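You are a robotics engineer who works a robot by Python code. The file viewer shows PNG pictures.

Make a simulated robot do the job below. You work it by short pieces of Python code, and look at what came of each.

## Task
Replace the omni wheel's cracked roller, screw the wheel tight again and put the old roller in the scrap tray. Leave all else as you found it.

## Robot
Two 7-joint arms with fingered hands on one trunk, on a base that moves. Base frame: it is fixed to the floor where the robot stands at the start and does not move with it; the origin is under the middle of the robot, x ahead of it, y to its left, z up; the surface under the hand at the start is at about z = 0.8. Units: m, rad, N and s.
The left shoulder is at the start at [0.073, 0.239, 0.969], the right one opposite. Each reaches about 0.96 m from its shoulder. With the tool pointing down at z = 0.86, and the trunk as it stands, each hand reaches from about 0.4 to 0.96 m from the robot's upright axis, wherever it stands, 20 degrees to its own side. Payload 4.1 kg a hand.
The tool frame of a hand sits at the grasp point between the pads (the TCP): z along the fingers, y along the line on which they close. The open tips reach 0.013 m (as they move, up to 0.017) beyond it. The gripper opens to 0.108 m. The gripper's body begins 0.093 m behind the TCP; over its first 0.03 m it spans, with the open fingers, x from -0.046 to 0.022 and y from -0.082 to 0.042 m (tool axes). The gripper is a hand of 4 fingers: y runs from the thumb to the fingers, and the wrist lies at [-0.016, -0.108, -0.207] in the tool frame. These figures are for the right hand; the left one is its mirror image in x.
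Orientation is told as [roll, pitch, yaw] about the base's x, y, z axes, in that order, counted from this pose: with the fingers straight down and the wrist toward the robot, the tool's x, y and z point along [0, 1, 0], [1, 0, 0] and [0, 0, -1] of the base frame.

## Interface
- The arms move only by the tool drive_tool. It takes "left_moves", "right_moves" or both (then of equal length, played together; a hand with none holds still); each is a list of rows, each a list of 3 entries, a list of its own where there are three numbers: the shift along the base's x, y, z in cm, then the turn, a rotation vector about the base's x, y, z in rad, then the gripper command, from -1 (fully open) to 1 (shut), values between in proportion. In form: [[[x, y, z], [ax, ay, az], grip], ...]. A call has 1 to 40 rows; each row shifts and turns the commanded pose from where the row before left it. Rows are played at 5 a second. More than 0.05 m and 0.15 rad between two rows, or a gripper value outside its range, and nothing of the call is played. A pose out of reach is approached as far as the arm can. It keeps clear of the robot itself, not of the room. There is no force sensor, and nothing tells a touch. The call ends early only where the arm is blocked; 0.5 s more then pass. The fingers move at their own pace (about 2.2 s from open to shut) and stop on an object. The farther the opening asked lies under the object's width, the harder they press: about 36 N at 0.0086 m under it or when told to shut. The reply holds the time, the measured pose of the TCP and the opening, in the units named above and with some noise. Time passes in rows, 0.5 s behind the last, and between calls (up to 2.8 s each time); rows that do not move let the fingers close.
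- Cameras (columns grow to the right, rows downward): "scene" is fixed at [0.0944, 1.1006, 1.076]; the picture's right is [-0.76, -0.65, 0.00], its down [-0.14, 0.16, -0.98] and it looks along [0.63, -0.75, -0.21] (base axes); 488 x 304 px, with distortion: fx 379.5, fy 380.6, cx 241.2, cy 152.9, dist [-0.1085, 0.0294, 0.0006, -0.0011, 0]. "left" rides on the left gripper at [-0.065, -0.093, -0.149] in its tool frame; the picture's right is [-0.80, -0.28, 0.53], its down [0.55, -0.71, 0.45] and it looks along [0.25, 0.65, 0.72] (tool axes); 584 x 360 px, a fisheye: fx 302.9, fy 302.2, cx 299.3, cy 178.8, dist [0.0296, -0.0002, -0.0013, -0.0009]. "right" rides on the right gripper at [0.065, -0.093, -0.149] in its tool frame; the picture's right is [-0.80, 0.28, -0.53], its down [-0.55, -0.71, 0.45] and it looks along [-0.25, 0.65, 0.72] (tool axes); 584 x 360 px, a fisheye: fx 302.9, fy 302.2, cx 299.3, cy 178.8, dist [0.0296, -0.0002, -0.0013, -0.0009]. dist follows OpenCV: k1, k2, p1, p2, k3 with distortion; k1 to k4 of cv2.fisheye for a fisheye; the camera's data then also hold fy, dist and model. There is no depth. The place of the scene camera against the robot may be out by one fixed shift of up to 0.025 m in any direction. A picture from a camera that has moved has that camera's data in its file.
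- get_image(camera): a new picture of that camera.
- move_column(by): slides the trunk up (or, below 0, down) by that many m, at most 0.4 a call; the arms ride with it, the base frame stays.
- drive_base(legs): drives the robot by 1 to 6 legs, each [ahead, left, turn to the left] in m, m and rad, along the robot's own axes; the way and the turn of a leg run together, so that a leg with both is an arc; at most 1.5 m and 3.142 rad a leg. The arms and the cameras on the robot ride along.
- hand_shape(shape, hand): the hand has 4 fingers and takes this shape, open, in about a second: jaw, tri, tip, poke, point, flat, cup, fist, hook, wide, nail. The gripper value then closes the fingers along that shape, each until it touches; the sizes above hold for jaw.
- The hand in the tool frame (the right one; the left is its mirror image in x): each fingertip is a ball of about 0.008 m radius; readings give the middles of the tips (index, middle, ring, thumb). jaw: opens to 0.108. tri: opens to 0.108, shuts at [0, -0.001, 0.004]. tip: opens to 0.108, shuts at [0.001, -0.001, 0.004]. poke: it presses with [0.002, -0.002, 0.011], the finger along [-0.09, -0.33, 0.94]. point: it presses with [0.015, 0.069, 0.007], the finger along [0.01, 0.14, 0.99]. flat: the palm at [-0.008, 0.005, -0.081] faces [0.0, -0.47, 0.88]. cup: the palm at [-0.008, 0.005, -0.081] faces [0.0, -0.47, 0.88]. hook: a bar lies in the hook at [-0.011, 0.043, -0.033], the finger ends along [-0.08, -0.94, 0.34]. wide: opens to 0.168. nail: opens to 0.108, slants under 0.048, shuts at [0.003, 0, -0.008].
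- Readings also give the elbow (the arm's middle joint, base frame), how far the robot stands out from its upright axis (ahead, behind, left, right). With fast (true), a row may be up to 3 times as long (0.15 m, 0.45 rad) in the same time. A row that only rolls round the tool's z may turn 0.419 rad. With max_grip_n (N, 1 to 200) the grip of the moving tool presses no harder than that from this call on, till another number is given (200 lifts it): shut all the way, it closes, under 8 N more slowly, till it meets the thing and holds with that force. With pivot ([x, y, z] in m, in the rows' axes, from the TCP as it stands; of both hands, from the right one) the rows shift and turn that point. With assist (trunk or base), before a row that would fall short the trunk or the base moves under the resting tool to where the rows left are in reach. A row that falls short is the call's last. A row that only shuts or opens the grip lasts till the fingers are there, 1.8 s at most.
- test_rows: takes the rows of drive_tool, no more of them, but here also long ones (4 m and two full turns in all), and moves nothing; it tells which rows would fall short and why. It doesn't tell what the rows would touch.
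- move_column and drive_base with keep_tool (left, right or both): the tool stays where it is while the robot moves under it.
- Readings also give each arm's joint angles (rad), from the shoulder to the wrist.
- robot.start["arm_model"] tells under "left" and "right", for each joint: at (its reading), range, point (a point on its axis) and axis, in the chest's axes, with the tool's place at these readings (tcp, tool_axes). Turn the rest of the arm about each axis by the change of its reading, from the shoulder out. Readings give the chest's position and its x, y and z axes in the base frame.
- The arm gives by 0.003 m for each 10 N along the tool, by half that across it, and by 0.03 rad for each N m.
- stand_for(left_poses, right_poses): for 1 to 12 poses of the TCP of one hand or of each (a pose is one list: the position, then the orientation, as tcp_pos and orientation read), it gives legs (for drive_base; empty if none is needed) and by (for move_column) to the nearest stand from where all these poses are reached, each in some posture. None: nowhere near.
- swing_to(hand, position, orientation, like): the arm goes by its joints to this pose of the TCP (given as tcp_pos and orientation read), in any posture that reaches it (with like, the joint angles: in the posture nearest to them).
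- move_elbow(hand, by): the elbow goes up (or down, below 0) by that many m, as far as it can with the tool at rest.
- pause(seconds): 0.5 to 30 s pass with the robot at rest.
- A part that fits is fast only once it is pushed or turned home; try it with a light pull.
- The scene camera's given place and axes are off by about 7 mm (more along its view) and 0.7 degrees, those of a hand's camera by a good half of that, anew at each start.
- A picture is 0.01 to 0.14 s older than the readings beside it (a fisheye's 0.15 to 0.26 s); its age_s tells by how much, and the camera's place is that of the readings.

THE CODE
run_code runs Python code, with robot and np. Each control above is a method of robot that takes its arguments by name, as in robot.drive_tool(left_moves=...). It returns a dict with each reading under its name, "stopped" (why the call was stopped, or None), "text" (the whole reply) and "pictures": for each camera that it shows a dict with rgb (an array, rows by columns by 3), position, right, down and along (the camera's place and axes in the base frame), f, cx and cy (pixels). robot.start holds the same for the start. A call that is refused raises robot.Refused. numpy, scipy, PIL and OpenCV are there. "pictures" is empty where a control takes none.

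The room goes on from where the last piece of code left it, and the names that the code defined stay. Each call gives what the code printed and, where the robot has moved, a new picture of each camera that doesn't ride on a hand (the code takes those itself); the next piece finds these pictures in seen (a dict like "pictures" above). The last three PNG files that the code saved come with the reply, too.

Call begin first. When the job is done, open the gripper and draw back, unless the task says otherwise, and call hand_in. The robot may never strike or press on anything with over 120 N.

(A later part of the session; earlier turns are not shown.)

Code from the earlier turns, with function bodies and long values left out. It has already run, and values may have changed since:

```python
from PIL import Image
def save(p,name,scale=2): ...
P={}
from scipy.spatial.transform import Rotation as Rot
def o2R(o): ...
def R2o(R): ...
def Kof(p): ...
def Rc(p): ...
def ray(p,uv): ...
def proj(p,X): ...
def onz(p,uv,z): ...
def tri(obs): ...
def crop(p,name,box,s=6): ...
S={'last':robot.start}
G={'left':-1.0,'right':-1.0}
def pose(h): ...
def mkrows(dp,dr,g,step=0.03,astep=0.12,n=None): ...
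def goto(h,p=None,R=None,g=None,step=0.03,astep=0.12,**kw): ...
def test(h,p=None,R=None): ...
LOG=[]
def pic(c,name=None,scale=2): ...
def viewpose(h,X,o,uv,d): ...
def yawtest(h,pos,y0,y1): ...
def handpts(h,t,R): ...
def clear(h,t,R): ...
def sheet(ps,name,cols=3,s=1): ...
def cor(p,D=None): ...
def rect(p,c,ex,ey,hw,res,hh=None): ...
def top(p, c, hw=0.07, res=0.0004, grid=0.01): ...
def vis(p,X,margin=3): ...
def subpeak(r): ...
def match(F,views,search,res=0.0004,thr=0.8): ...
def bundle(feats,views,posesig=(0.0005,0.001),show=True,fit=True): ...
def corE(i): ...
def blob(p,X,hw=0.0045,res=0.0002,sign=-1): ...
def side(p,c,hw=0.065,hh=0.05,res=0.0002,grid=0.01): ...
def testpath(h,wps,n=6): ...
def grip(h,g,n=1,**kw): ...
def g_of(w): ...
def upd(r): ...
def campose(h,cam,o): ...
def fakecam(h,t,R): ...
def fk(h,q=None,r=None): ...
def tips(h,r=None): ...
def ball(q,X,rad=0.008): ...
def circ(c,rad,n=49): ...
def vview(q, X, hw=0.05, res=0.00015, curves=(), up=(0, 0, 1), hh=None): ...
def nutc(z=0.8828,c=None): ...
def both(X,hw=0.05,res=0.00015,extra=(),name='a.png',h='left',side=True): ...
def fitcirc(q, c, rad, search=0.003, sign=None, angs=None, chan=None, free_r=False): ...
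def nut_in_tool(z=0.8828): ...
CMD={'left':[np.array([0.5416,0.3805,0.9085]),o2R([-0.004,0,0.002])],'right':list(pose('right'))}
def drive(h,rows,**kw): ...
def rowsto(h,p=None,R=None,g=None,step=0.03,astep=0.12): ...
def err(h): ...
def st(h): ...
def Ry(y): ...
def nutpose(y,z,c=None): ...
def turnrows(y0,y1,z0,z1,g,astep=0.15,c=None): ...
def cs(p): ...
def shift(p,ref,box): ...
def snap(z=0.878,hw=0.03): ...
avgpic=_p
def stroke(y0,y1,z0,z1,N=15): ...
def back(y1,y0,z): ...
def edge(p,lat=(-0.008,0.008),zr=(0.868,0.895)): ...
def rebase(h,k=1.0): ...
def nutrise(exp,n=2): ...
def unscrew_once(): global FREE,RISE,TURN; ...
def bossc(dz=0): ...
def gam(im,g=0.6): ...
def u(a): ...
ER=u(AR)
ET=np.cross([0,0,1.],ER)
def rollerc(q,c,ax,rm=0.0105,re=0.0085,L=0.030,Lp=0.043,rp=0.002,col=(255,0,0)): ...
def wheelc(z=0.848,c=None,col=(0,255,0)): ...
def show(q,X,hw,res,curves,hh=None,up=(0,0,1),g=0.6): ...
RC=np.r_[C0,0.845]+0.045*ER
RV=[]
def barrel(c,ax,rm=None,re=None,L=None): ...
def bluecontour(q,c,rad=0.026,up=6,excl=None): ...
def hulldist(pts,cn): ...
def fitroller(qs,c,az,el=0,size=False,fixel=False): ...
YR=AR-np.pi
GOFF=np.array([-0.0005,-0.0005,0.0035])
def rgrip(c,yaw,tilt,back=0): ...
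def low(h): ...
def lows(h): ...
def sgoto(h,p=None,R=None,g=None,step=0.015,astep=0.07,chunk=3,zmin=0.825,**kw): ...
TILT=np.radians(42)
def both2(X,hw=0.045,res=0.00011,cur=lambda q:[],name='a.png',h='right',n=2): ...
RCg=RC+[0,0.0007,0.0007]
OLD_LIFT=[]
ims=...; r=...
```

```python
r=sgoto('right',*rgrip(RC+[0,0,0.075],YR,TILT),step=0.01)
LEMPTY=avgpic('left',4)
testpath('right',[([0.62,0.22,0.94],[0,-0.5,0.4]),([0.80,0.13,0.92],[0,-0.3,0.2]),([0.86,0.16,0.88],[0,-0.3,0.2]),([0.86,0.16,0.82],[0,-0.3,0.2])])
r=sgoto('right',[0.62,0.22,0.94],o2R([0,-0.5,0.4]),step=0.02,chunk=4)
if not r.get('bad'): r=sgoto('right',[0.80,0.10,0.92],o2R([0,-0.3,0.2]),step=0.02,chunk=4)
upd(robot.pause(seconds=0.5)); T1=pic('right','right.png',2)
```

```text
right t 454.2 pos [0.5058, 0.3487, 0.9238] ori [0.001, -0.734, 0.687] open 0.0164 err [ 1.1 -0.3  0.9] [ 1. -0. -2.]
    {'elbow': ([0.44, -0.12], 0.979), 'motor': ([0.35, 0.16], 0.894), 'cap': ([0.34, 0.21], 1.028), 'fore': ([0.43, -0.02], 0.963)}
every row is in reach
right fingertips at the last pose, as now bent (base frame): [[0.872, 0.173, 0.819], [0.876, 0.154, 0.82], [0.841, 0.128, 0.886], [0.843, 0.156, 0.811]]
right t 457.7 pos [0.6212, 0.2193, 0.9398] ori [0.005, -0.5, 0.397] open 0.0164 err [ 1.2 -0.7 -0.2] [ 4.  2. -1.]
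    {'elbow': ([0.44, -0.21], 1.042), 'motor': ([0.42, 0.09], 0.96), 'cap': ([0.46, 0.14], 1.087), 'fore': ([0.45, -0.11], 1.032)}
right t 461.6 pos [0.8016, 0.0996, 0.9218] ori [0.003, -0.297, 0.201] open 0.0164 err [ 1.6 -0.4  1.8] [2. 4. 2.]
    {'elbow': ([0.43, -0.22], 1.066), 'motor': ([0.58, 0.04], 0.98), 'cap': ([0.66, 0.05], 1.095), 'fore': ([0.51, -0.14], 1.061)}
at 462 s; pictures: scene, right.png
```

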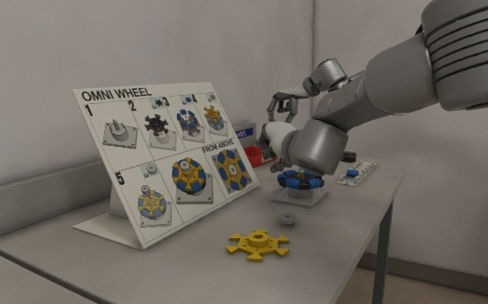

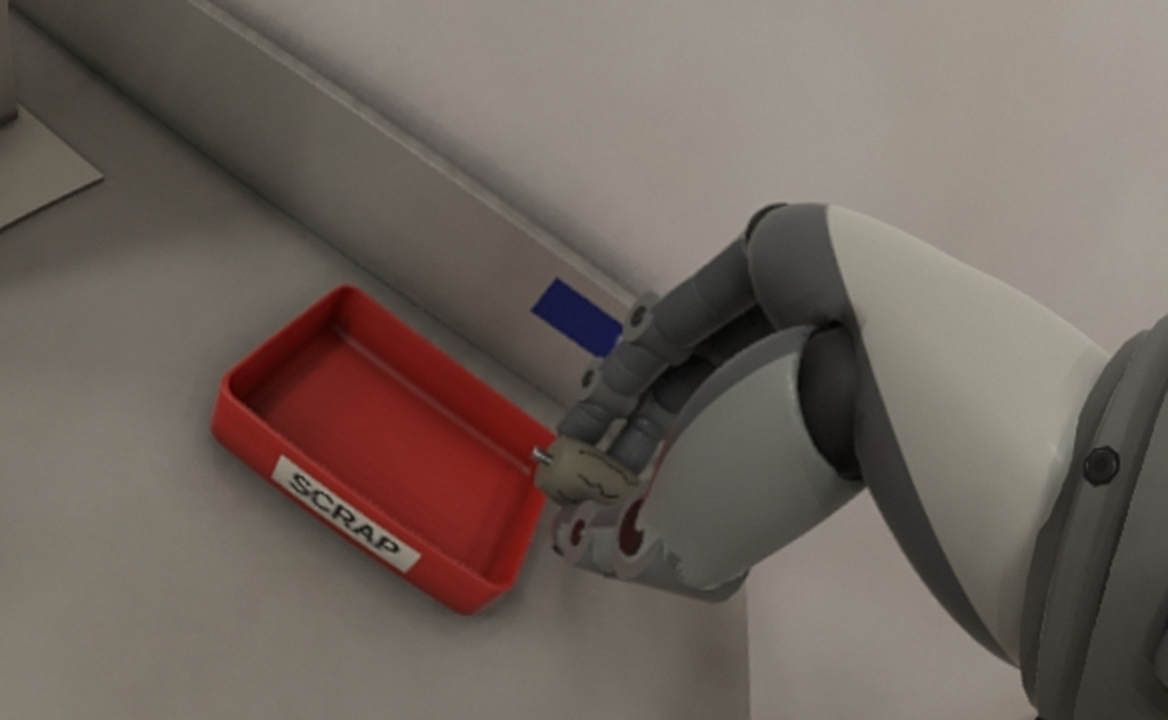

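```python
q=cor(P['right']); q3=cor(T1)
TC=[]
for a,b in [((376/2,298/2),(223/2,380/2)),((430/2,215/2),(346/2,286/2)),((535/2,385/2),(506/2,588/2))]:
    X,e=tri([(q,a),(q3,b)]); TC.append(X); print(X,e)
TRAY=(TC[1]+TC[2])/2; print(TRAY)
Image.fromarray(top(q3,[TRAY[0],TRAY[1],0.833],0.1,0.0003)).save('a.png')
r=sgoto('right',[TRAY[0]+0.008,TRAY[1],0.875],o2R([0,-0.25,0.19]),step=0.015); upd(robot.pause(seconds=0.5))
pic('right','right.png',2);
```

```text
[0.7941 0.2301 0.8365] [array([ 0.6, -0.9]), array([-1.4,  1.5])]
[0.894  0.2394 0.8371] [array([-0.5,  0.3]), array([ 0.9, -0.4])]
[0.7238 0.1157 0.9472] [array([0.3, 0.3]), array([-0.8, -1. ])]
[0.8089 0.1775 0.8922]
right t 465.0 pos [0.8174, 0.177, 0.877] ori [-0.004, -0.25, 0.194] open 0.0164 err [ 0.5 -0.5  2. ] [-4. -1.  3.]
    {'elbow': ([0.45, -0.12], 1.036), 'motor': ([0.6, 0.13], 0.946), 'cap': ([0.69, 0.13], 1.056), 'fore': ([0.52, -0.05], 1.03)}
at 465 s; pictures: scene, a.png, right.png
```

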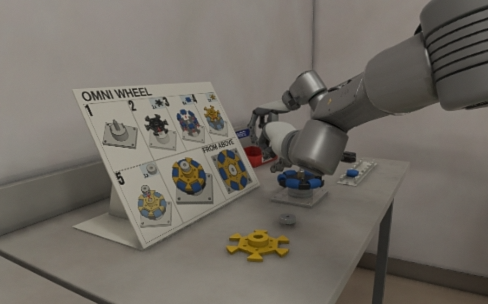

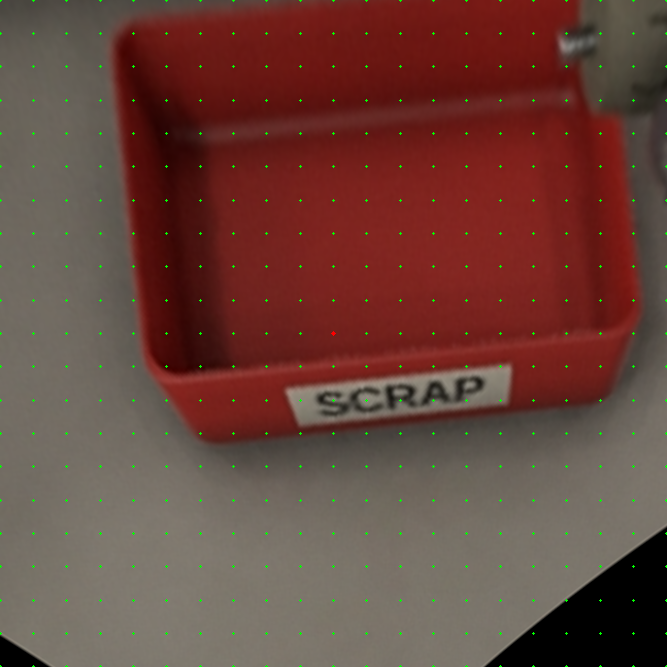

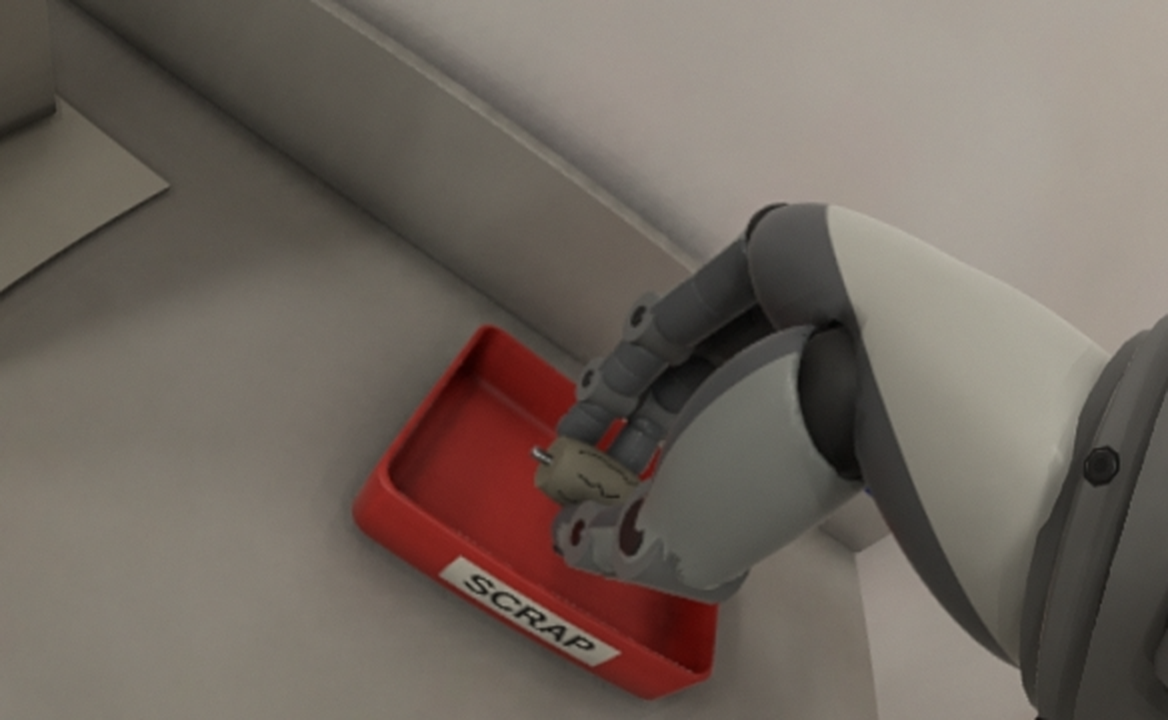

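```python
TRAY=np.array([0.854,0.164])
r=sgoto('right',[0.860,0.165,0.875],o2R([0,-0.2,0.11]),step=0.012)
r=sgoto('right',[0.860,0.165,0.84],step=0.008)
if not r.get('bad'): r=sgoto('right',[0.860,0.165,0.822],step=0.004)
upd(robot.pause(seconds=0.5)); st('right'); print(tips('right'))
pic('right','right.png',2); crop(pic('left'),'a.png',(340,60,480,210),6)
```

```text
right t 467.3 pos [0.8609, 0.1654, 0.8759] ori [0.002, -0.196, 0.111] open 0.017 err [0.9 0.4 0.9] [2. 4. 1.]
    {'elbow': ([0.44, -0.07], 1.027), 'motor': ([0.64, 0.15], 0.956), 'cap': ([0.74, 0.12], 1.056), 'fore': ([0.53, -0.02], 1.029)}
right t 469.8 pos [0.8614, 0.1633, 0.8416] ori [0.002, -0.198, 0.111] open 0.0177 err [ 1.4 -1.7  1.6] [2. 2. 1.]
    {'elbow': ([0.44, -0.07], 1.003), 'motor': ([0.64, 0.15], 0.922), 'cap': ([0.74, 0.12], 1.022), 'fore': ([0.53, -0.01], 1.001)}
right t 472.0 pos [0.8622, 0.166, 0.8223] ori [0.002, -0.198, 0.111] open 0.0165 err [2.2 1.  0.3] [2. 2. 1.]
    {'elbow': ([0.44, -0.06], 0.988), 'motor': ([0.64, 0.15], 0.902), 'cap': ([0.74, 0.12], 1.003), 'fore': ([0.53, -0.01], 0.984)}
right t 472.5 pos [0.8624, 0.1659, 0.8223] ori [0.002, -0.198, 0.111] open 0.0165 err [2.4 0.9 0.3] [2. 2. 1.]
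[[0.8761 0.1771 0.8206]
 [0.8784 0.1576 0.8212]
 [0.8475 0.1369 0.8906]
 [0.845  0.1629 0.8155]]
at 472 s; pictures: scene, right.png, a.png
```

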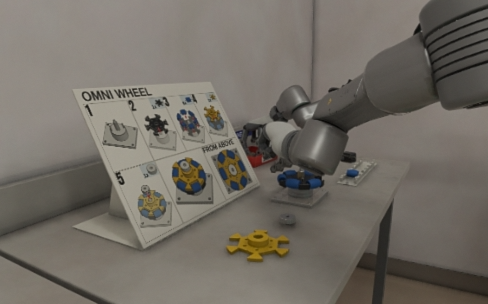

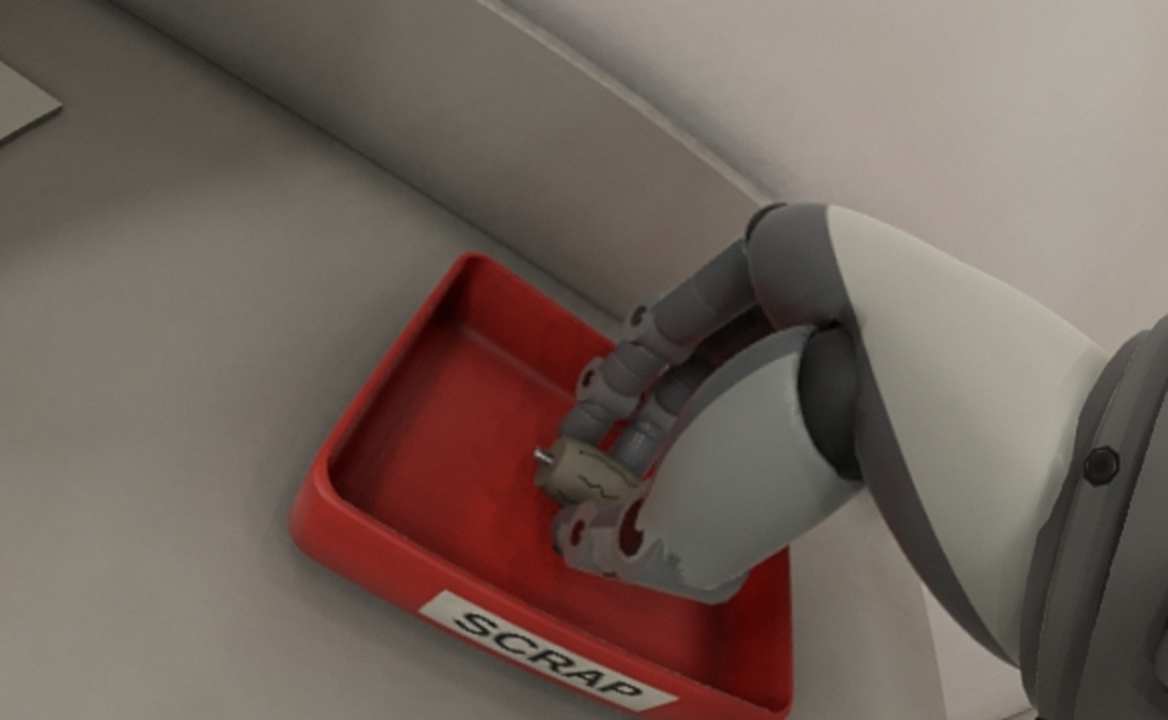

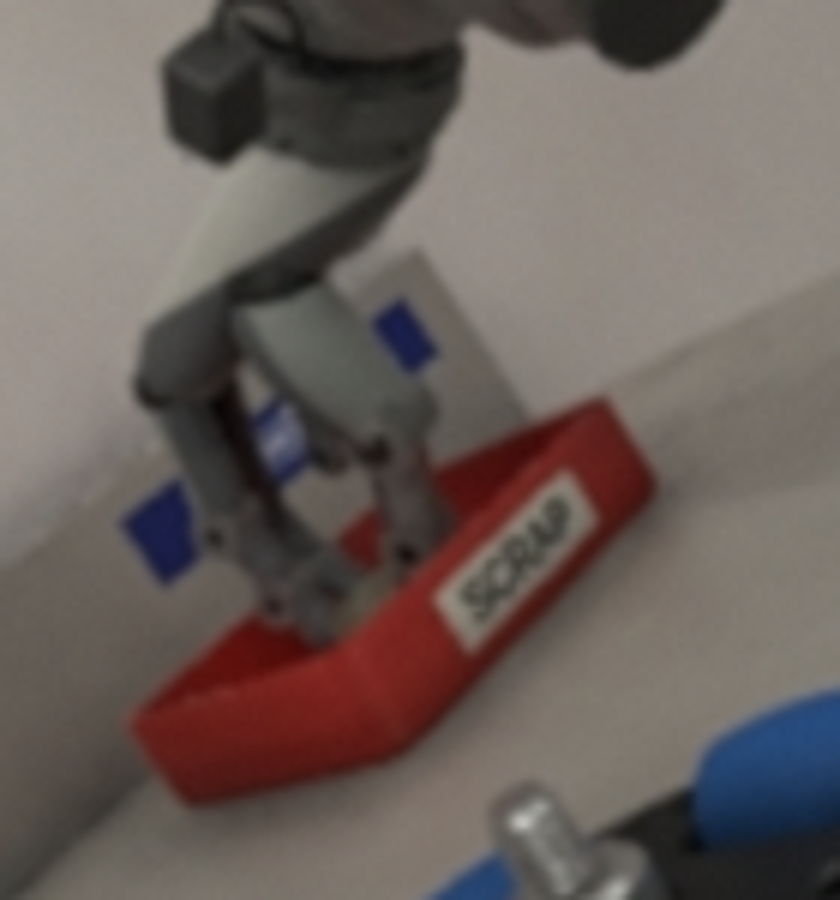

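```python
drive('right',mkrows([0,0,-0.001],[0,0,0],1.0))
for w in [0.022,0.028,0.034]: grip('right',g_of(w),2)
upd(robot.pause(seconds=1.0)); st('right')
r=sgoto('right',[0.855,0.165,0.90],step=0.01,chunk=8)
r=sgoto('right',[0.80,0.11,0.93],step=0.02,chunk=8); upd(robot.pause(seconds=1.0))
pic('right','right.png',2);
```

```text
right t 477.3 pos [0.8624, 0.1658, 0.8225] ori [0.002, -0.198, 0.111] open 0.0321 err [2.4 0.8 1.5] [2. 2. 1.]
right t 479.5 pos [0.8562, 0.1648, 0.9018] ori [0.002, -0.198, 0.111] open 0.0322 err [ 1.2 -0.2  1.8] [2. 2. 1.]
    {'elbow': ([0.45, -0.09], 1.044), 'motor': ([0.64, 0.15], 0.983), 'cap': ([0.74, 0.12], 1.083), 'fore': ([0.54, -0.02], 1.049)}
right t 481.0 pos [0.7998, 0.1109, 0.9305] ori [0.001, -0.201, 0.109] open 0.0322 err [-0.2  0.9  0.5] [ 1. -1. -1.]
    {'elbow': ([0.44, -0.19], 1.083), 'motor': ([0.58, 0.08], 1.009), 'cap': ([0.68, 0.08], 1.115), 'fore': ([0.51, -0.11], 1.082)}
at 482 s; pictures: scene, right.png
```

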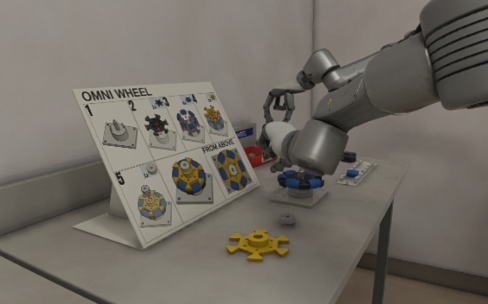

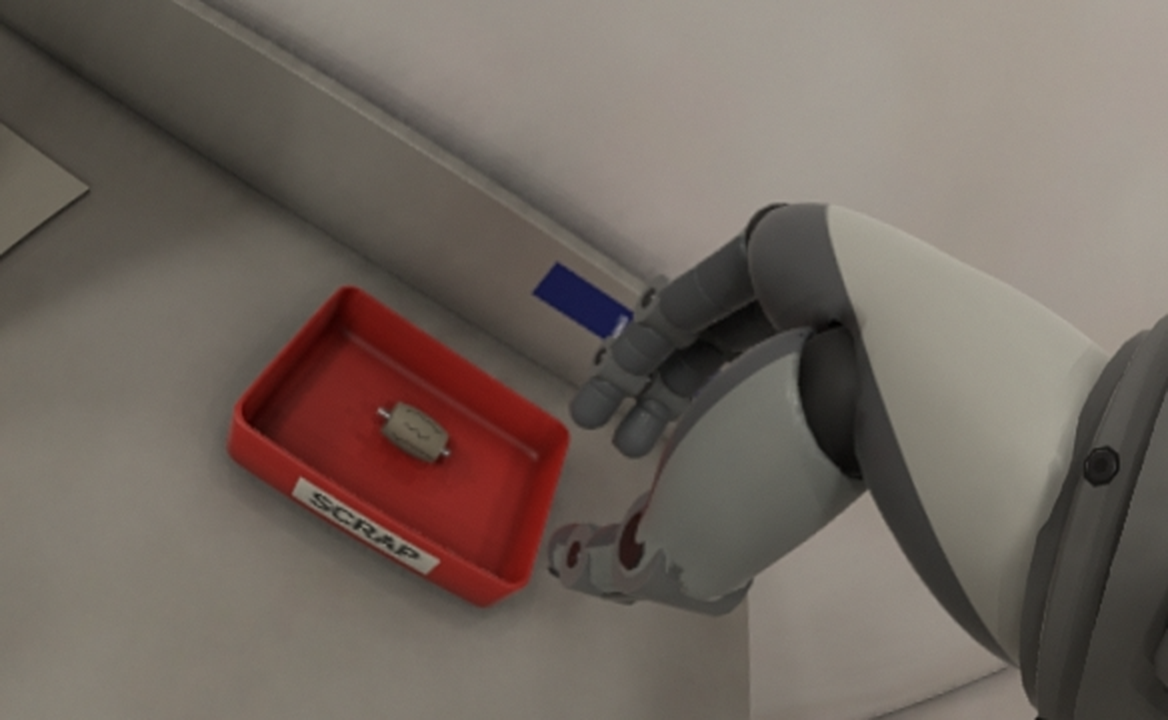

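```python
qs=[cor(p) for p in RV]
print(tri([(qs[0],(139/1.5,240/1.5)),(qs[1],((1060-876)/1.5,181/1.5)),(qs[2],(205/1.5,224/1.5))]))
print(tri([(qs[0],(186/1.5,224/1.5)),(qs[1],((1107-876)/1.5,181/1.5)),(qs[2],(246/1.5,243/1.5))]))
RM,RE,RL=0.0108,0.0087,0.0296
YS=0.182+np.pi/2; TS=np.radians(7)
SP=np.array([0.5087,0.1545,0.8182])
testpath('right',[([0.62,0.14,0.93],[0,-0.15,0.9]),rgrip(SP,YS,TS,0.07),rgrip(SP,YS,TS,0.0)])
r=sgoto('right',[0.62,0.14,0.93],o2R([0,-0.15,0.9]),step=0.025,astep=0.1,chunk=4)
if not r.get('bad'): r=sgoto('right',*rgrip(SP,YS,TS,0.07),step=0.02,astep=0.1,chunk=3)
upd(robot.pause(seconds=0.5)); SV=[avgpic('right',3)]
if not r.get('bad'): r=sgoto('right',*rgrip(SP,YS,TS,0.03),step=0.01)
upd(robot.pause(seconds=0.5)); SV.append(avgpic('right',3)); st('right')
sheet([show(cor(q),SP+[0,0,0.01],0.04,0.0001,rollerc(cor(q),SP,u(0.182),RM,RE)+[(ball(cor(q),t,0.007),(0,255,255)) for t in tips('right',q['st'])[[0,1,3]]],g=0.9) for q in SV],'a.png',cols=2)
for q in SV: print(fitroller([cor(q),qs[1]],SP,0.182,fixel=True))
```

```text
(array([0.4734, 0.2135, 0.8028]), [array([ 1.4, -1.6]), array([-0.4, -0.1]), array([-1.6,  0.5])])
(array([0.4996, 0.2118, 0.8042]), [array([ 1.4, -1. ]), array([-0.1, -0.4]), array([-1.6,  0.2])])
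every row is in reach
right fingertips at the last pose, as now bent (base frame): [[0.496, 0.177, 0.82], [0.515, 0.18, 0.821], [0.539, 0.145, 0.881], [0.516, 0.13, 0.816]]
right t 485.4 pos [0.6216, 0.1394, 0.9302] ori [0.003, -0.15, 0.901] open 0.0326 err [ 1.6 -0.6  0.2] [2. 2. 1.]
    {'elbow': ([0.4, -0.28], 1.127), 'motor': ([0.46, 0.01], 1.027), 'cap': ([0.58, 0.02], 1.11), 'fore': ([0.45, -0.19], 1.115)}
right t 488.6 pos [0.5115, 0.1468, 0.8926] ori [-0.005, -0.126, 1.753] open 0.0326 err [1.8 0.7 1.4] [ 5. -4. -0.]
    {'elbow': ([0.41, -0.28], 1.107), 'motor': ([0.45, 0.04], 1.091), 'cap': ([0.58, 0.01], 1.029), 'fore': ([0.45, -0.18], 1.111)}
right t 490.5 pos [0.5089, 0.1507, 0.8524] ori [0.001, -0.126, 1.754] open 0.0326 err [ 0.  -0.2  0.9] [4. 2. 1.]
    {'elbow': ([0.41, -0.27], 1.082), 'motor': ([0.45, 0.05], 1.051), 'cap': ([0.58, 0.01], 0.989), 'fore': ([0.46, -0.17], 1.08)}
right t 491.0 pos [0.5089, 0.1505, 0.8528] ori [0.001, -0.126, 1.754] open 0.0326 err [ 0.  -0.4  1.3] [4. 2. 1.]
(array([ 0.5092,  0.1543,  0.8197,  0.1735, -0.    ]), np.float64(0.7961179125880579))
(array([0.5094, 0.1548, 0.8163, 0.1754, 0.    ]), np.float64(2.603532945386663))
at 491 s; pictures: scene, a.png
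```

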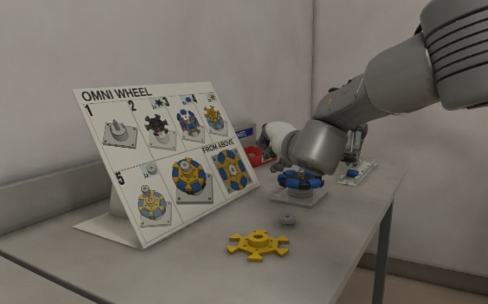

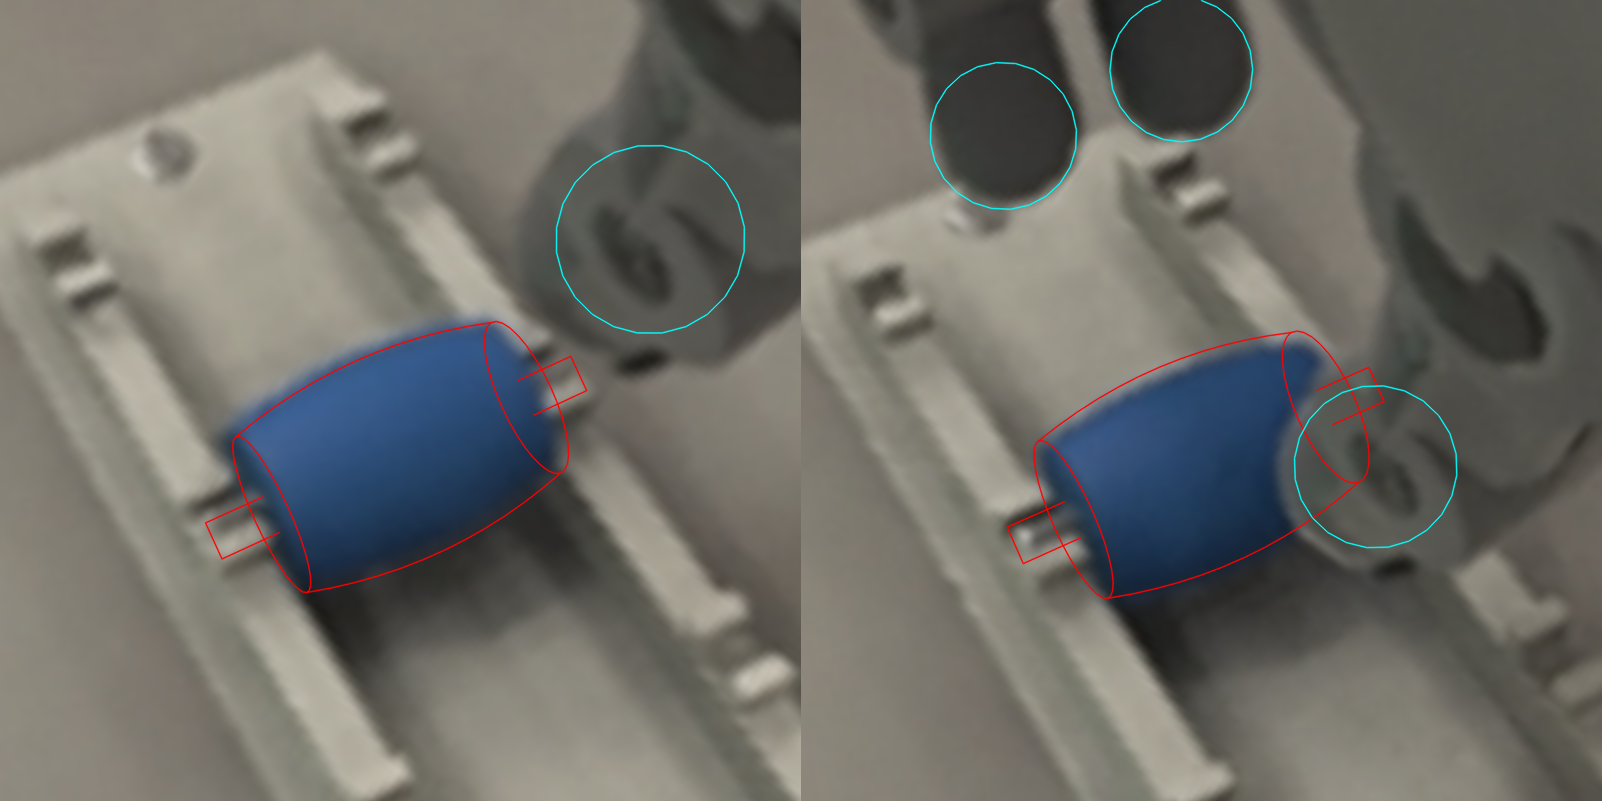

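```python
CMD['right'][0]+=np.array([0.0008,0,0.001])
r=sgoto('right',*rgrip(SP,YS,TS,0.006),step=0.004,chunk=6)
r=sgoto('right',*rgrip(SP,YS,TS,0.0),step=0.002); upd(robot.pause(seconds=0.5)); st('right')
SOP=avgpic('right',3)
def toolview(p,h='right',c=GOFF,hw=0.04,res=0.0001,g=0.8,ax=(1,0,0),extra=True):
    # view in the tool frame (independent of pose readings)
    q=dict(p); q['position']=np.array([0.065 if h=='right' else -0.065,-0.093,-0.149]); 
    Rn=np.array([[-0.80,0.28,-0.53],[-0.55,-0.71,0.45],[-0.25,0.65,0.72]]).T
    q['position']=CT[h][0]; q['right'],q['down'],q['along']=CT[h][1].T; q=cor(q)
    if not extra: return q
    T=np.array(p['st'][h+'_fingertips'])[[0,1,3]]
    return show(q,c,hw,res,rollerc(q,c,ax,RM,RE)+[(ball(q,t,0.007),(0,255,255)) for t in T],up=(0,0,-1),g=g)
CT={}
for h in ['left','right']:
    ps=[p for p in LOG if p['cam']==h]
    Rs=Rot.from_matrix([o2R(p['st'][h+'_orientation']).T@Rc(p) for p in ps]).mean().as_matrix()
    ts=np.median([o2R(p['st'][h+'_orientation']).T@(p['position']-p['st'][h+'_tcp_pos']) for p in ps],0)
    CT[h]=(ts,Rs); print(h,ts)
sheet([toolview(OLD_LIFT[-1][1]),toolview(SOP)],'a.png',cols=2)
print(fitroller([toolview(SOP,extra=False)],GOFF,0.0,fixel=True))
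```

```text
right t 493.3 pos [0.5077, 0.1538, 0.8283] ori [0.0, -0.126, 1.751] open 0.0326 err [-0.6  0.   0.6] [ 4.  1. -2.]
    {'elbow': ([0.42, -0.26], 1.074), 'motor': ([0.45, 0.05], 1.029), 'cap': ([0.58, 0.01], 0.966), 'fore': ([0.46, -0.17], 1.066)}
right t 494.3 pos [0.5085, 0.155, 0.8219] ori [0.0, -0.125, 1.751] open 0.0326 err [0.3 0.5 0.2] [ 3.  1. -2.]
    {'elbow': ([0.42, -0.26], 1.069), 'motor': ([0.45, 0.05], 1.023), 'cap': ([0.58, 0.02], 0.96), 'fore': ([0.46, -0.17], 1.061)}
right t 494.8 pos [0.5085, 0.1551, 0.8219] ori [-0.001, -0.126, 1.75] open 0.0326 err [0.3 0.6 0.2] [ 4. -0. -3.]
left [-0.0653 -0.092  -0.1496]
right [ 0.0656 -0.0927 -0.1496]
(array([-0.0041,  0.0057,  0.0154, -0.0283,  0.    ]), np.float64(1.3425338787873071))
at 495 s; pictures: scene, a.png
```

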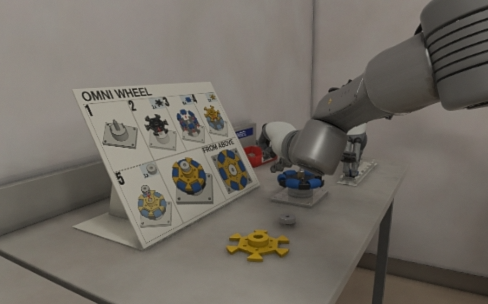

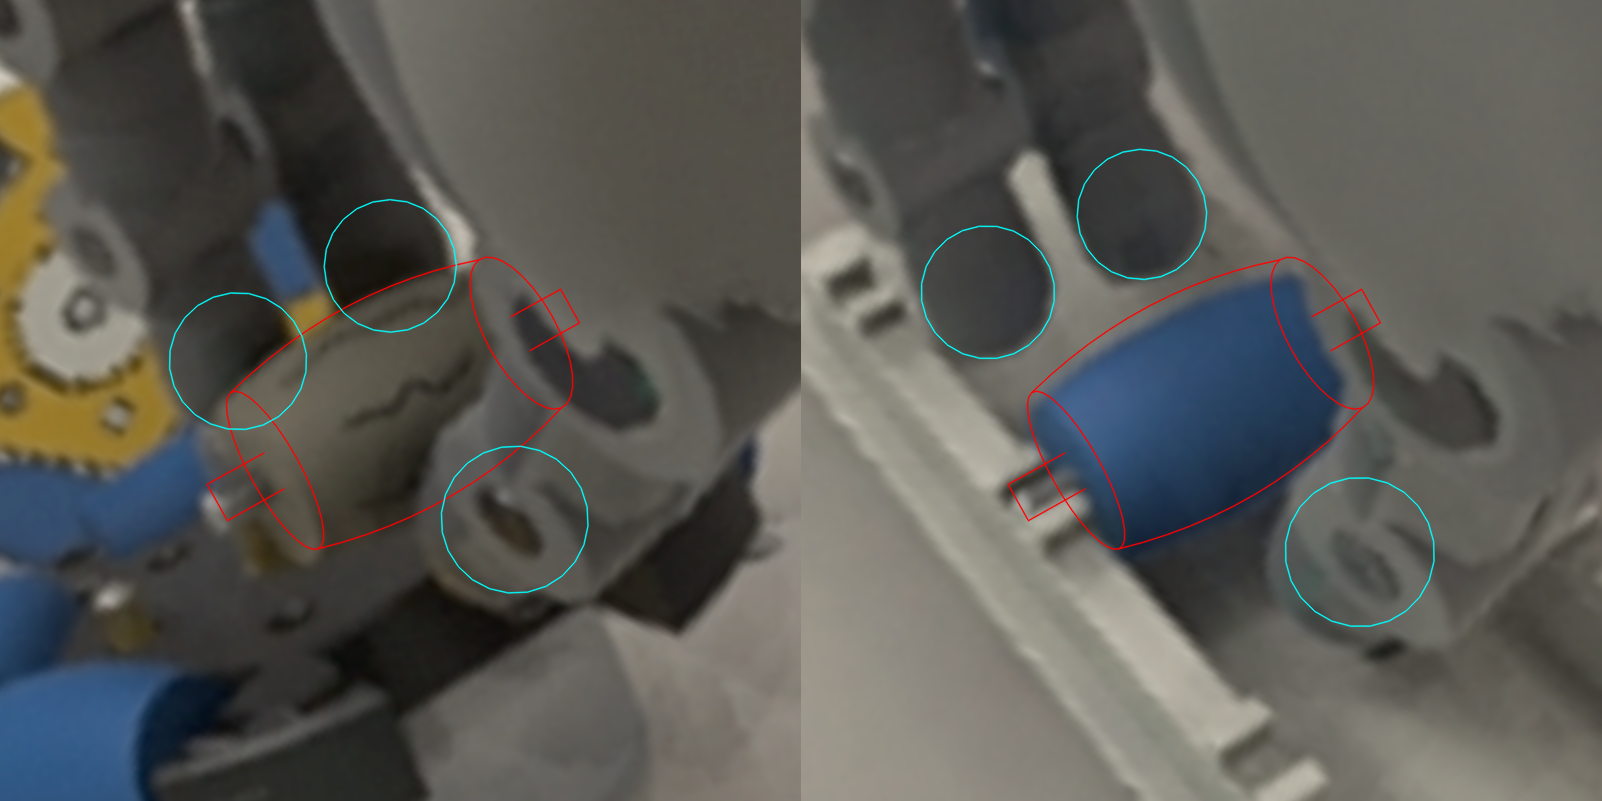

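```python
drive('right',mkrows([0,-0.0004,-0.0007],[0,0,0],G['right'],n=1)); upd(robot.pause(seconds=0.5))
r=grip('right',1.0,1,max_grip_n=6); r=upd(robot.pause(seconds=2.5)); st('right'); print(r['right_fingertips'])
a=avgpic('right',2)
r=drive('right',mkrows([0,0,0.008],[0,0,0],1.0,step=0.002)); r=upd(robot.pause(seconds=0.5)); st('right'); print(r['right_fingertips'])
b=avgpic('right',2)
sheet([toolview(a),toolview(b)],'a.png',cols=2)
```

```text
right t 499.7 pos [0.508, 0.1556, 0.8212] ori [-0.001, -0.126, 1.749] open 0.0143 err [-0.2  1.5  0.2] [ 4. -0. -4.]
[[0.0102, 0.0141, 0.0055], [-0.009, 0.0154, 0.004], [-0.0277, -0.005, -0.0708], [-0.0009, -0.0178, 0.003]]
right t 501.5 pos [0.5086, 0.155, 0.8294] ori [-0.001, -0.126, 1.751] open 0.0145 err [0.4 0.9 0.4] [ 4. -0. -2.]
[[0.0096, 0.0126, 0.005], [-0.009, 0.0154, 0.004], [-0.0268, -0.0063, -0.0683], [-0.0009, -0.0189, 0.0031]]
at 501 s; pictures: scene, a.png
```

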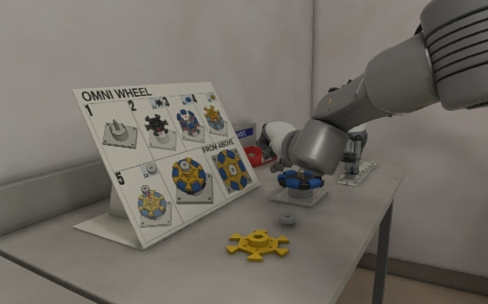

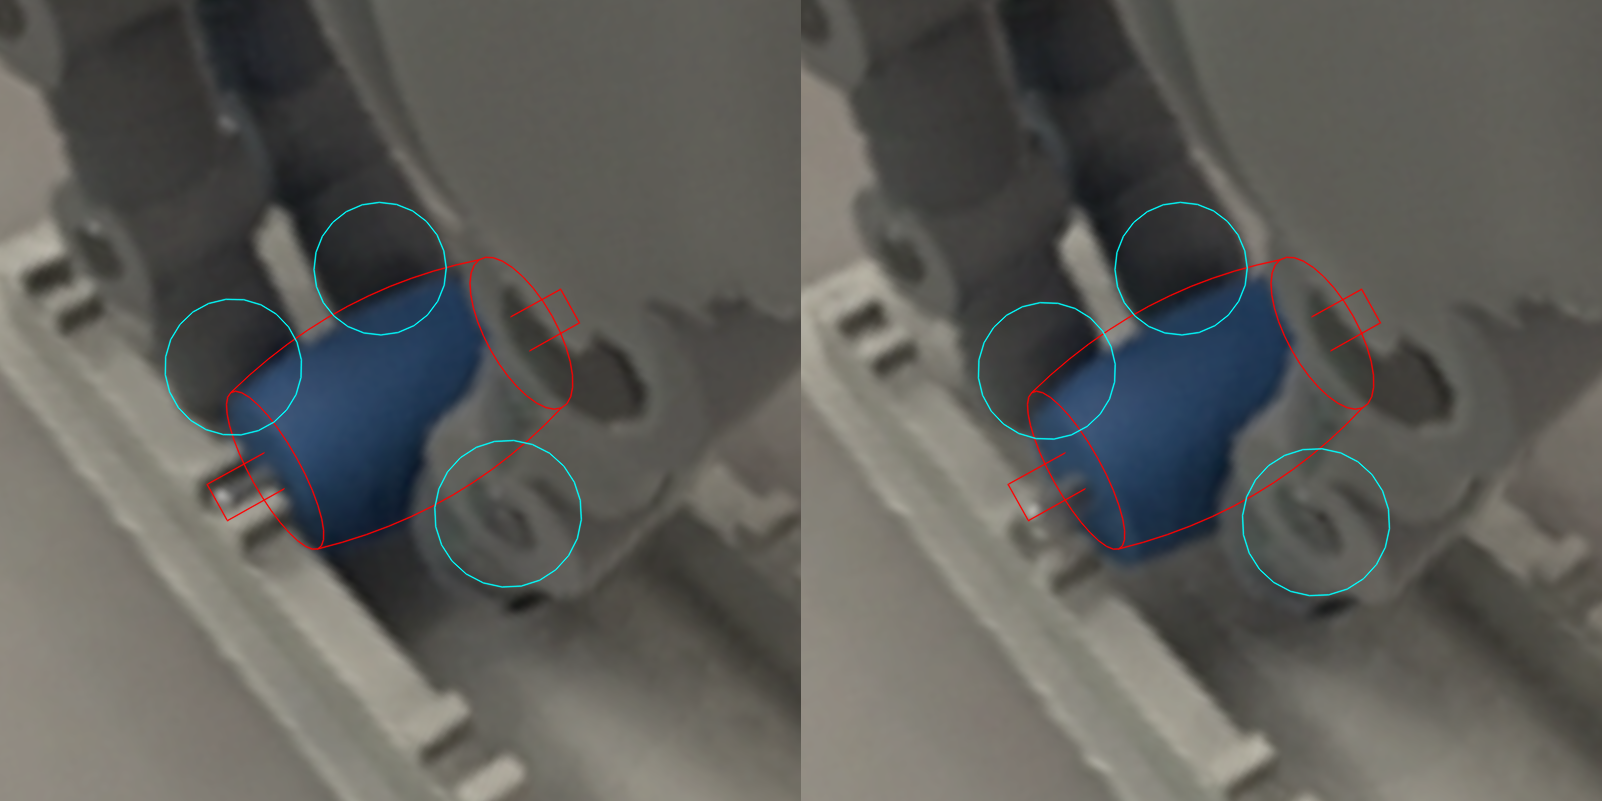

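```python
t=CMD['right'][0].copy(); t[2]=0.91
r=sgoto('right',t,step=0.01,chunk=5)
r=sgoto('right',[0.50,0.25,0.93],o2R([0,-0.45,1.1]),step=0.012,astep=0.07,chunk=4)
if not r.get('bad'): r=sgoto('right',*rgrip(RC+[0,0,0.075],YR,TILT),step=0.012,astep=0.07,chunk=3)
print(S['last']['right_joint angles'],S['last']['right_fingertips'])
```

```text
right t 504.2 pos [0.5079, 0.1539, 0.9111] ori [-0.003, -0.126, 1.751] open 0.0155 err [-0.3 -0.2  1.1] [ 4. -2. -2.]
    {'elbow': ([0.41, -0.27], 1.116), 'motor': ([0.45, 0.05], 1.106), 'cap': ([0.58, 0.01], 1.046), 'fore': ([0.45, -0.18], 1.124)}
right t 508.3 pos [0.5007, 0.2502, 0.9303] ori [0.0, -0.446, 1.102] open 0.0158 err [0.7 0.2 0.3] [-4.  2.  2.]
    {'elbow': ([0.35, -0.03], 1.298), 'motor': ([0.34, 0.13], 1.057), 'cap': ([0.46, 0.05], 1.02), 'fore': ([0.38, 0.03], 1.235)}
  >> right hand out of reach, approached as far as the arm can: row 3 (row 3: the arm would meet the robot's body; short by 0.01 m and 0.052 rad)
!! resync ["right hand out of reach, approached as far as the arm can: row 3 (row 3: the arm would meet the robot's body; short by 0.01 m and 0.052 rad)"]
right t 509.4 pos [0.5013, 0.2748, 0.9296] ori [-0.012, -0.517, 1.01] open 0.0146 err [0. 0. 0.] [0. 0. 0.]
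    {'elbow': ([0.33, 0.02], 1.291), 'motor': ([0.32, 0.16], 1.039), 'cap': ([0.44, 0.07], 1.006), 'fore': ([0.36, 0.07], 1.225)}
[2.372, 0.208, -2.313, 2.155, 2.861, 0.935, -0.229] [[0.01, 0.0131, 0.0051], [-0.0092, 0.015, 0.0046], [-0.0284, -0.0052, -0.0689], [-0.0014, -0.0174, 0.003]]
at 509 s; pictures: scene
```

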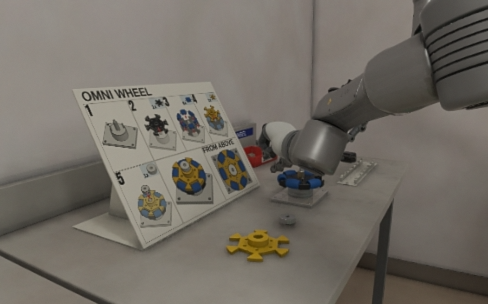

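```python
def qq(h): print('   q',np.round(S['last'][h+'_joint angles'],2))
r=sgoto('right',[0.50,0.25,0.94],o2R([0,-0.45,1.1]),step=0.012,chunk=4); qq('right')
r=sgoto('right',[0.53,0.16,0.94],o2R([0,-0.1,1.4]),step=0.012,astep=0.06,chunk=4); qq('right')
```

```text
right t 510.5 pos [0.5018, 0.2483, 0.9395] ori [0.002, -0.45, 1.094] open 0.0136 err [ 1.8 -1.7 -0.5] [ 1.  2. -5.]
    {'elbow': ([0.34, -0.02], 1.307), 'motor': ([0.34, 0.13], 1.058), 'cap': ([0.46, 0.05], 1.029), 'fore': ([0.37, 0.03], 1.243)}
   q [ 2.37  0.32 -2.35  2.18  2.68  0.8  -0.19]
right t 513.3 pos [0.5293, 0.1586, 0.9404] ori [0.002, -0.102, 1.398] open 0.0158 err [-0.7 -1.4  0.4] [ 2.  2. -2.]
    {'elbow': ([0.38, -0.23], 1.233), 'motor': ([0.42, 0.04], 1.095), 'cap': ([0.56, 0.02], 1.094), 'fore': ([0.43, -0.14], 1.208)}
   q [ 2.    0.81 -1.98  2.06  1.84 -0.19  0.04]
at 513 s; pictures: scene
```

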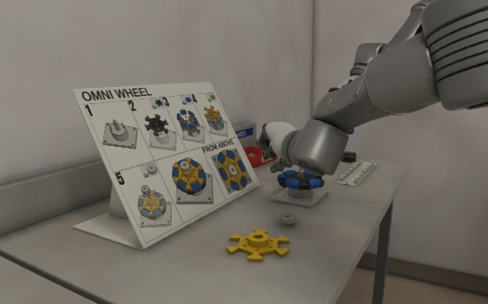

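```python
r=sgoto('right',[0.58,0.16,0.94],o2R([0,-0.05,1.0]),step=0.012,astep=0.06,chunk=4); qq('right')
e=S['last']['right_elbow'][2]
if e>1.12: upd(robot.move_elbow(hand='right',by=round(1.09-e,3))); qq('right'); print(lows('right'))
r=sgoto('right',[0.58,0.20,0.94],o2R([0,-0.3,0.69]),step=0.012,astep=0.06,chunk=4); qq('right')
r=sgoto('right',[0.55,0.25,0.935],o2R([0,-TILT,0.69]),step=0.012,astep=0.06,chunk=3); qq('right')
```

```text
right t 515.9 pos [0.5803, 0.1598, 0.9414] ori [0.0, -0.055, 0.996] open 0.0144 err [ 0.3 -0.2  1.4] [ 4. -3. -4.]
    {'elbow': ([0.34, -0.05], 1.32), 'motor': ([0.43, 0.08], 1.084), 'cap': ([0.56, 0.03], 1.106), 'fore': ([0.4, -0.01], 1.269)}
   q [ 2.39  0.41 -2.49  1.98  2.22  0.24  0.29]
  >> right hand out of reach, approached as far as the arm can: row 1
   q [ 2.36  0.46 -2.42  1.96  2.4   0.15  0.1 ]
{'elbow': ([0.34, -0.07], 1.316), 'motor': ([0.43, 0.1], 1.095), 'cap': ([0.56, 0.03], 1.099), 'fore': ([0.4, -0.02], 1.269)}
  >> right hand out of reach, approached as far as the arm can: row 2 (row 2: the arm would meet the robot's body; short by 0.005 m and 0.052 rad)
!! resync ["right hand out of reach, approached as far as the arm can: row 2 (row 2: the arm would meet the robot's body; short by 0.005 m and 0.052 rad)"]
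right t 519.1 pos [0.5799, 0.1867, 0.9397] ori [-0.012, -0.23, 0.775] open 0.0144 err [0. 0. 0.] [0. 0. 0.]
    {'elbow': ([0.31, 0.03], 1.32), 'motor': ([0.4, 0.14], 1.071), 'cap': ([0.51, 0.04], 1.075), 'fore': ([0.37, 0.06], 1.263)}
   q [ 2.48  0.21 -2.52  2.01  2.83  0.51  0.07]
  >> right hand out of reach, approached as far as the arm can: row 1 (row 1: the arm would meet the robot's body; short by 0.007 m and 0.052 rad)
!! resync ["right hand out of reach, approached as far as the arm can: row 1 (row 1: the arm would meet the robot's body; short by 0.007 m and 0.052 rad)"]
right t 519.8 pos [0.5798, 0.189, 0.9399] ori [-0.01, -0.238, 0.775] open 0.0145 err [0. 0. 0.] [0. 0. 0.]
    {'elbow': ([0.31, 0.03], 1.32), 'motor': ([0.4, 0.14], 1.071), 'cap': ([0.51, 0.04], 1.075), 'fore': ([0.36, 0.07], 1.263)}
   q [ 2.48  0.21 -2.52  2.01  2.84  0.52  0.06]
at 520 s; pictures: scene
```

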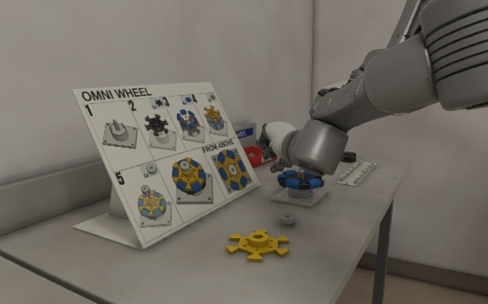

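```python
r=sgoto('right',[0.58,0.16,0.94],o2R([0,-0.05,1.0]),step=0.012,astep=0.06,chunk=4); qq('right')
r=sgoto('right',[0.53,0.15,0.94],o2R([0,-0.05,1.4]),step=0.012,astep=0.06,chunk=4); qq('right')
r=sgoto('right',[0.52,0.12,0.94],o2R([0,0.05,1.7]),step=0.012,astep=0.06,chunk=4); qq('right')
e=S['last']['right_elbow'][2]
upd(robot.move_elbow(hand='right',by=round(1.03-e,3))); qq('right'); print(lows('right')); st('right')
```

```text
right t 521.9 pos [0.5789, 0.1601, 0.9393] ori [0.005, -0.05, 0.999] open 0.0148 err [-1.1  0.1 -0.7] [ 3.  4. -1.]
    {'elbow': ([0.35, -0.08], 1.314), 'motor': ([0.44, 0.1], 1.099), 'cap': ([0.56, 0.03], 1.098), 'fore': ([0.4, -0.02], 1.269)}
   q [ 2.35  0.47 -2.4   1.95  2.43  0.13  0.06]
right t 524.3 pos [0.5292, 0.149, 0.9403] ori [0.003, -0.054, 1.396] open 0.0136 err [-0.8 -1.   0.3] [ 4.  2. -4.]
    {'elbow': ([0.38, -0.21], 1.255), 'motor': ([0.42, 0.06], 1.114), 'cap': ([0.56, 0.02], 1.093), 'fore': ([0.42, -0.13], 1.229)}
   q [ 2.08  0.78 -2.04  2.04  2.11 -0.2  -0.17]
right t 526.4 pos [0.5183, 0.1182, 0.9399] ori [0.003, 0.045, 1.703] open 0.0148 err [-1.7 -1.8 -0.1] [5. 4. 3.]
    {'elbow': ([0.39, -0.25], 1.196), 'motor': ([0.45, 0.06], 1.147), 'cap': ([0.58, 0.01], 1.099), 'fore': ([0.44, -0.16], 1.196)}
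   q [ 1.86  0.86 -1.72  1.96  2.2  -0.65 -0.56]
   q [ 1.13  0.66 -0.78  1.98  1.6  -1.4  -0.27]
{'elbow': ([0.4, -0.27], 0.944), 'motor': ([0.44, 0.03], 1.13), 'cap': ([0.58, 0.02], 1.103), 'fore': ([0.45, -0.17], 1.012)}
right t 528.1 pos [0.52, 0.1212, 0.9397] ori [0.002, 0.045, 1.7] open 0.0148 err [-0.   1.2 -0.3] [ 5.  3. -0.]
at 528 s; pictures: scene
```

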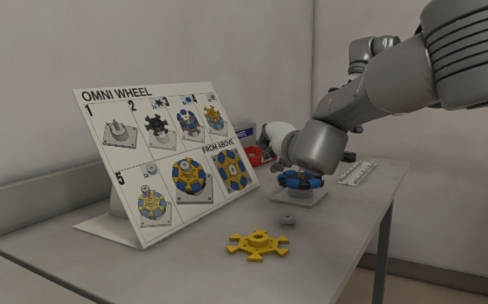

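```python
ok=True
for t,o in [([0.57,0.15,0.94],[0,-0.05,1.2]),([0.58,0.19,0.94],[0,-0.3,0.75]),([0.55,0.26,0.935],[0,-TILT,0.69])]:
    r=sgoto('right',t,o2R(o),step=0.012,astep=0.06,chunk=4); qq('right')
    if r.get('bad') or S['last']['right_joint angles'][5]>-0.5: ok=False; break
if ok:
    r=sgoto('right',*rgrip(RC+[0,0,0.07],YR,TILT),step=0.012,chunk=3); qq('right')
sheet([toolview(b),toolview(avgpic('right',2))],'a.png',cols=2)
```

```text
right t 531.4 pos [0.5706, 0.1497, 0.9396] ori [0.0, -0.052, 1.199] open 0.0156 err [ 0.6 -0.3 -0.4] [ 2. -1. -1.]
    {'elbow': ([0.4, -0.26], 0.924), 'motor': ([0.44, 0.05], 1.089), 'cap': ([0.58, 0.02], 1.105), 'fore': ([0.45, -0.16], 0.989)}
   q [ 1.1   0.62 -0.82  1.99  1.22 -1.28  0.22]
right t 534.3 pos [0.5825, 0.19, 0.939] ori [0.004, -0.299, 0.75] open 0.0157 err [ 2.5  0.  -1. ] [2. 3. 1.]
    {'elbow': ([0.38, -0.22], 0.851), 'motor': ([0.38, 0.09], 1.017), 'cap': ([0.5, 0.05], 1.091), 'fore': ([0.41, -0.12], 0.916)}
   q [ 0.94  0.48 -0.87  2.1   0.56 -1.3   0.74]
right t 536.8 pos [0.5502, 0.2581, 0.9326] ori [-0.001, -0.736, 0.689] open 0.0147 err [ 0.2 -1.9 -2.4] [ 1. -3. -2.]
    {'elbow': ([0.31, -0.17], 0.746), 'motor': ([0.33, 0.15], 0.912), 'cap': ([0.41, 0.09], 1.015), 'fore': ([0.34, -0.06], 0.805)}
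   q [ 0.67  0.27 -0.97  2.07 -0.16 -1.02  0.84]
right t 540.0 pos [0.5057, 0.3487, 0.9179] ori [-0.001, -0.739, 0.688] open 0.0135 err [ 1.  -0.3 -0. ] [ 3. -5. -2.]
    {'elbow': ([0.3, -0.09], 0.736), 'motor': ([0.29, 0.23], 0.892), 'cap': ([0.36, 0.18], 1.004), 'fore': ([0.32, 0.02], 0.791)}
   q [ 0.69  0.07 -1.11  1.94 -0.34 -1.09  0.93]
at 540 s; pictures: scene, a.png
```

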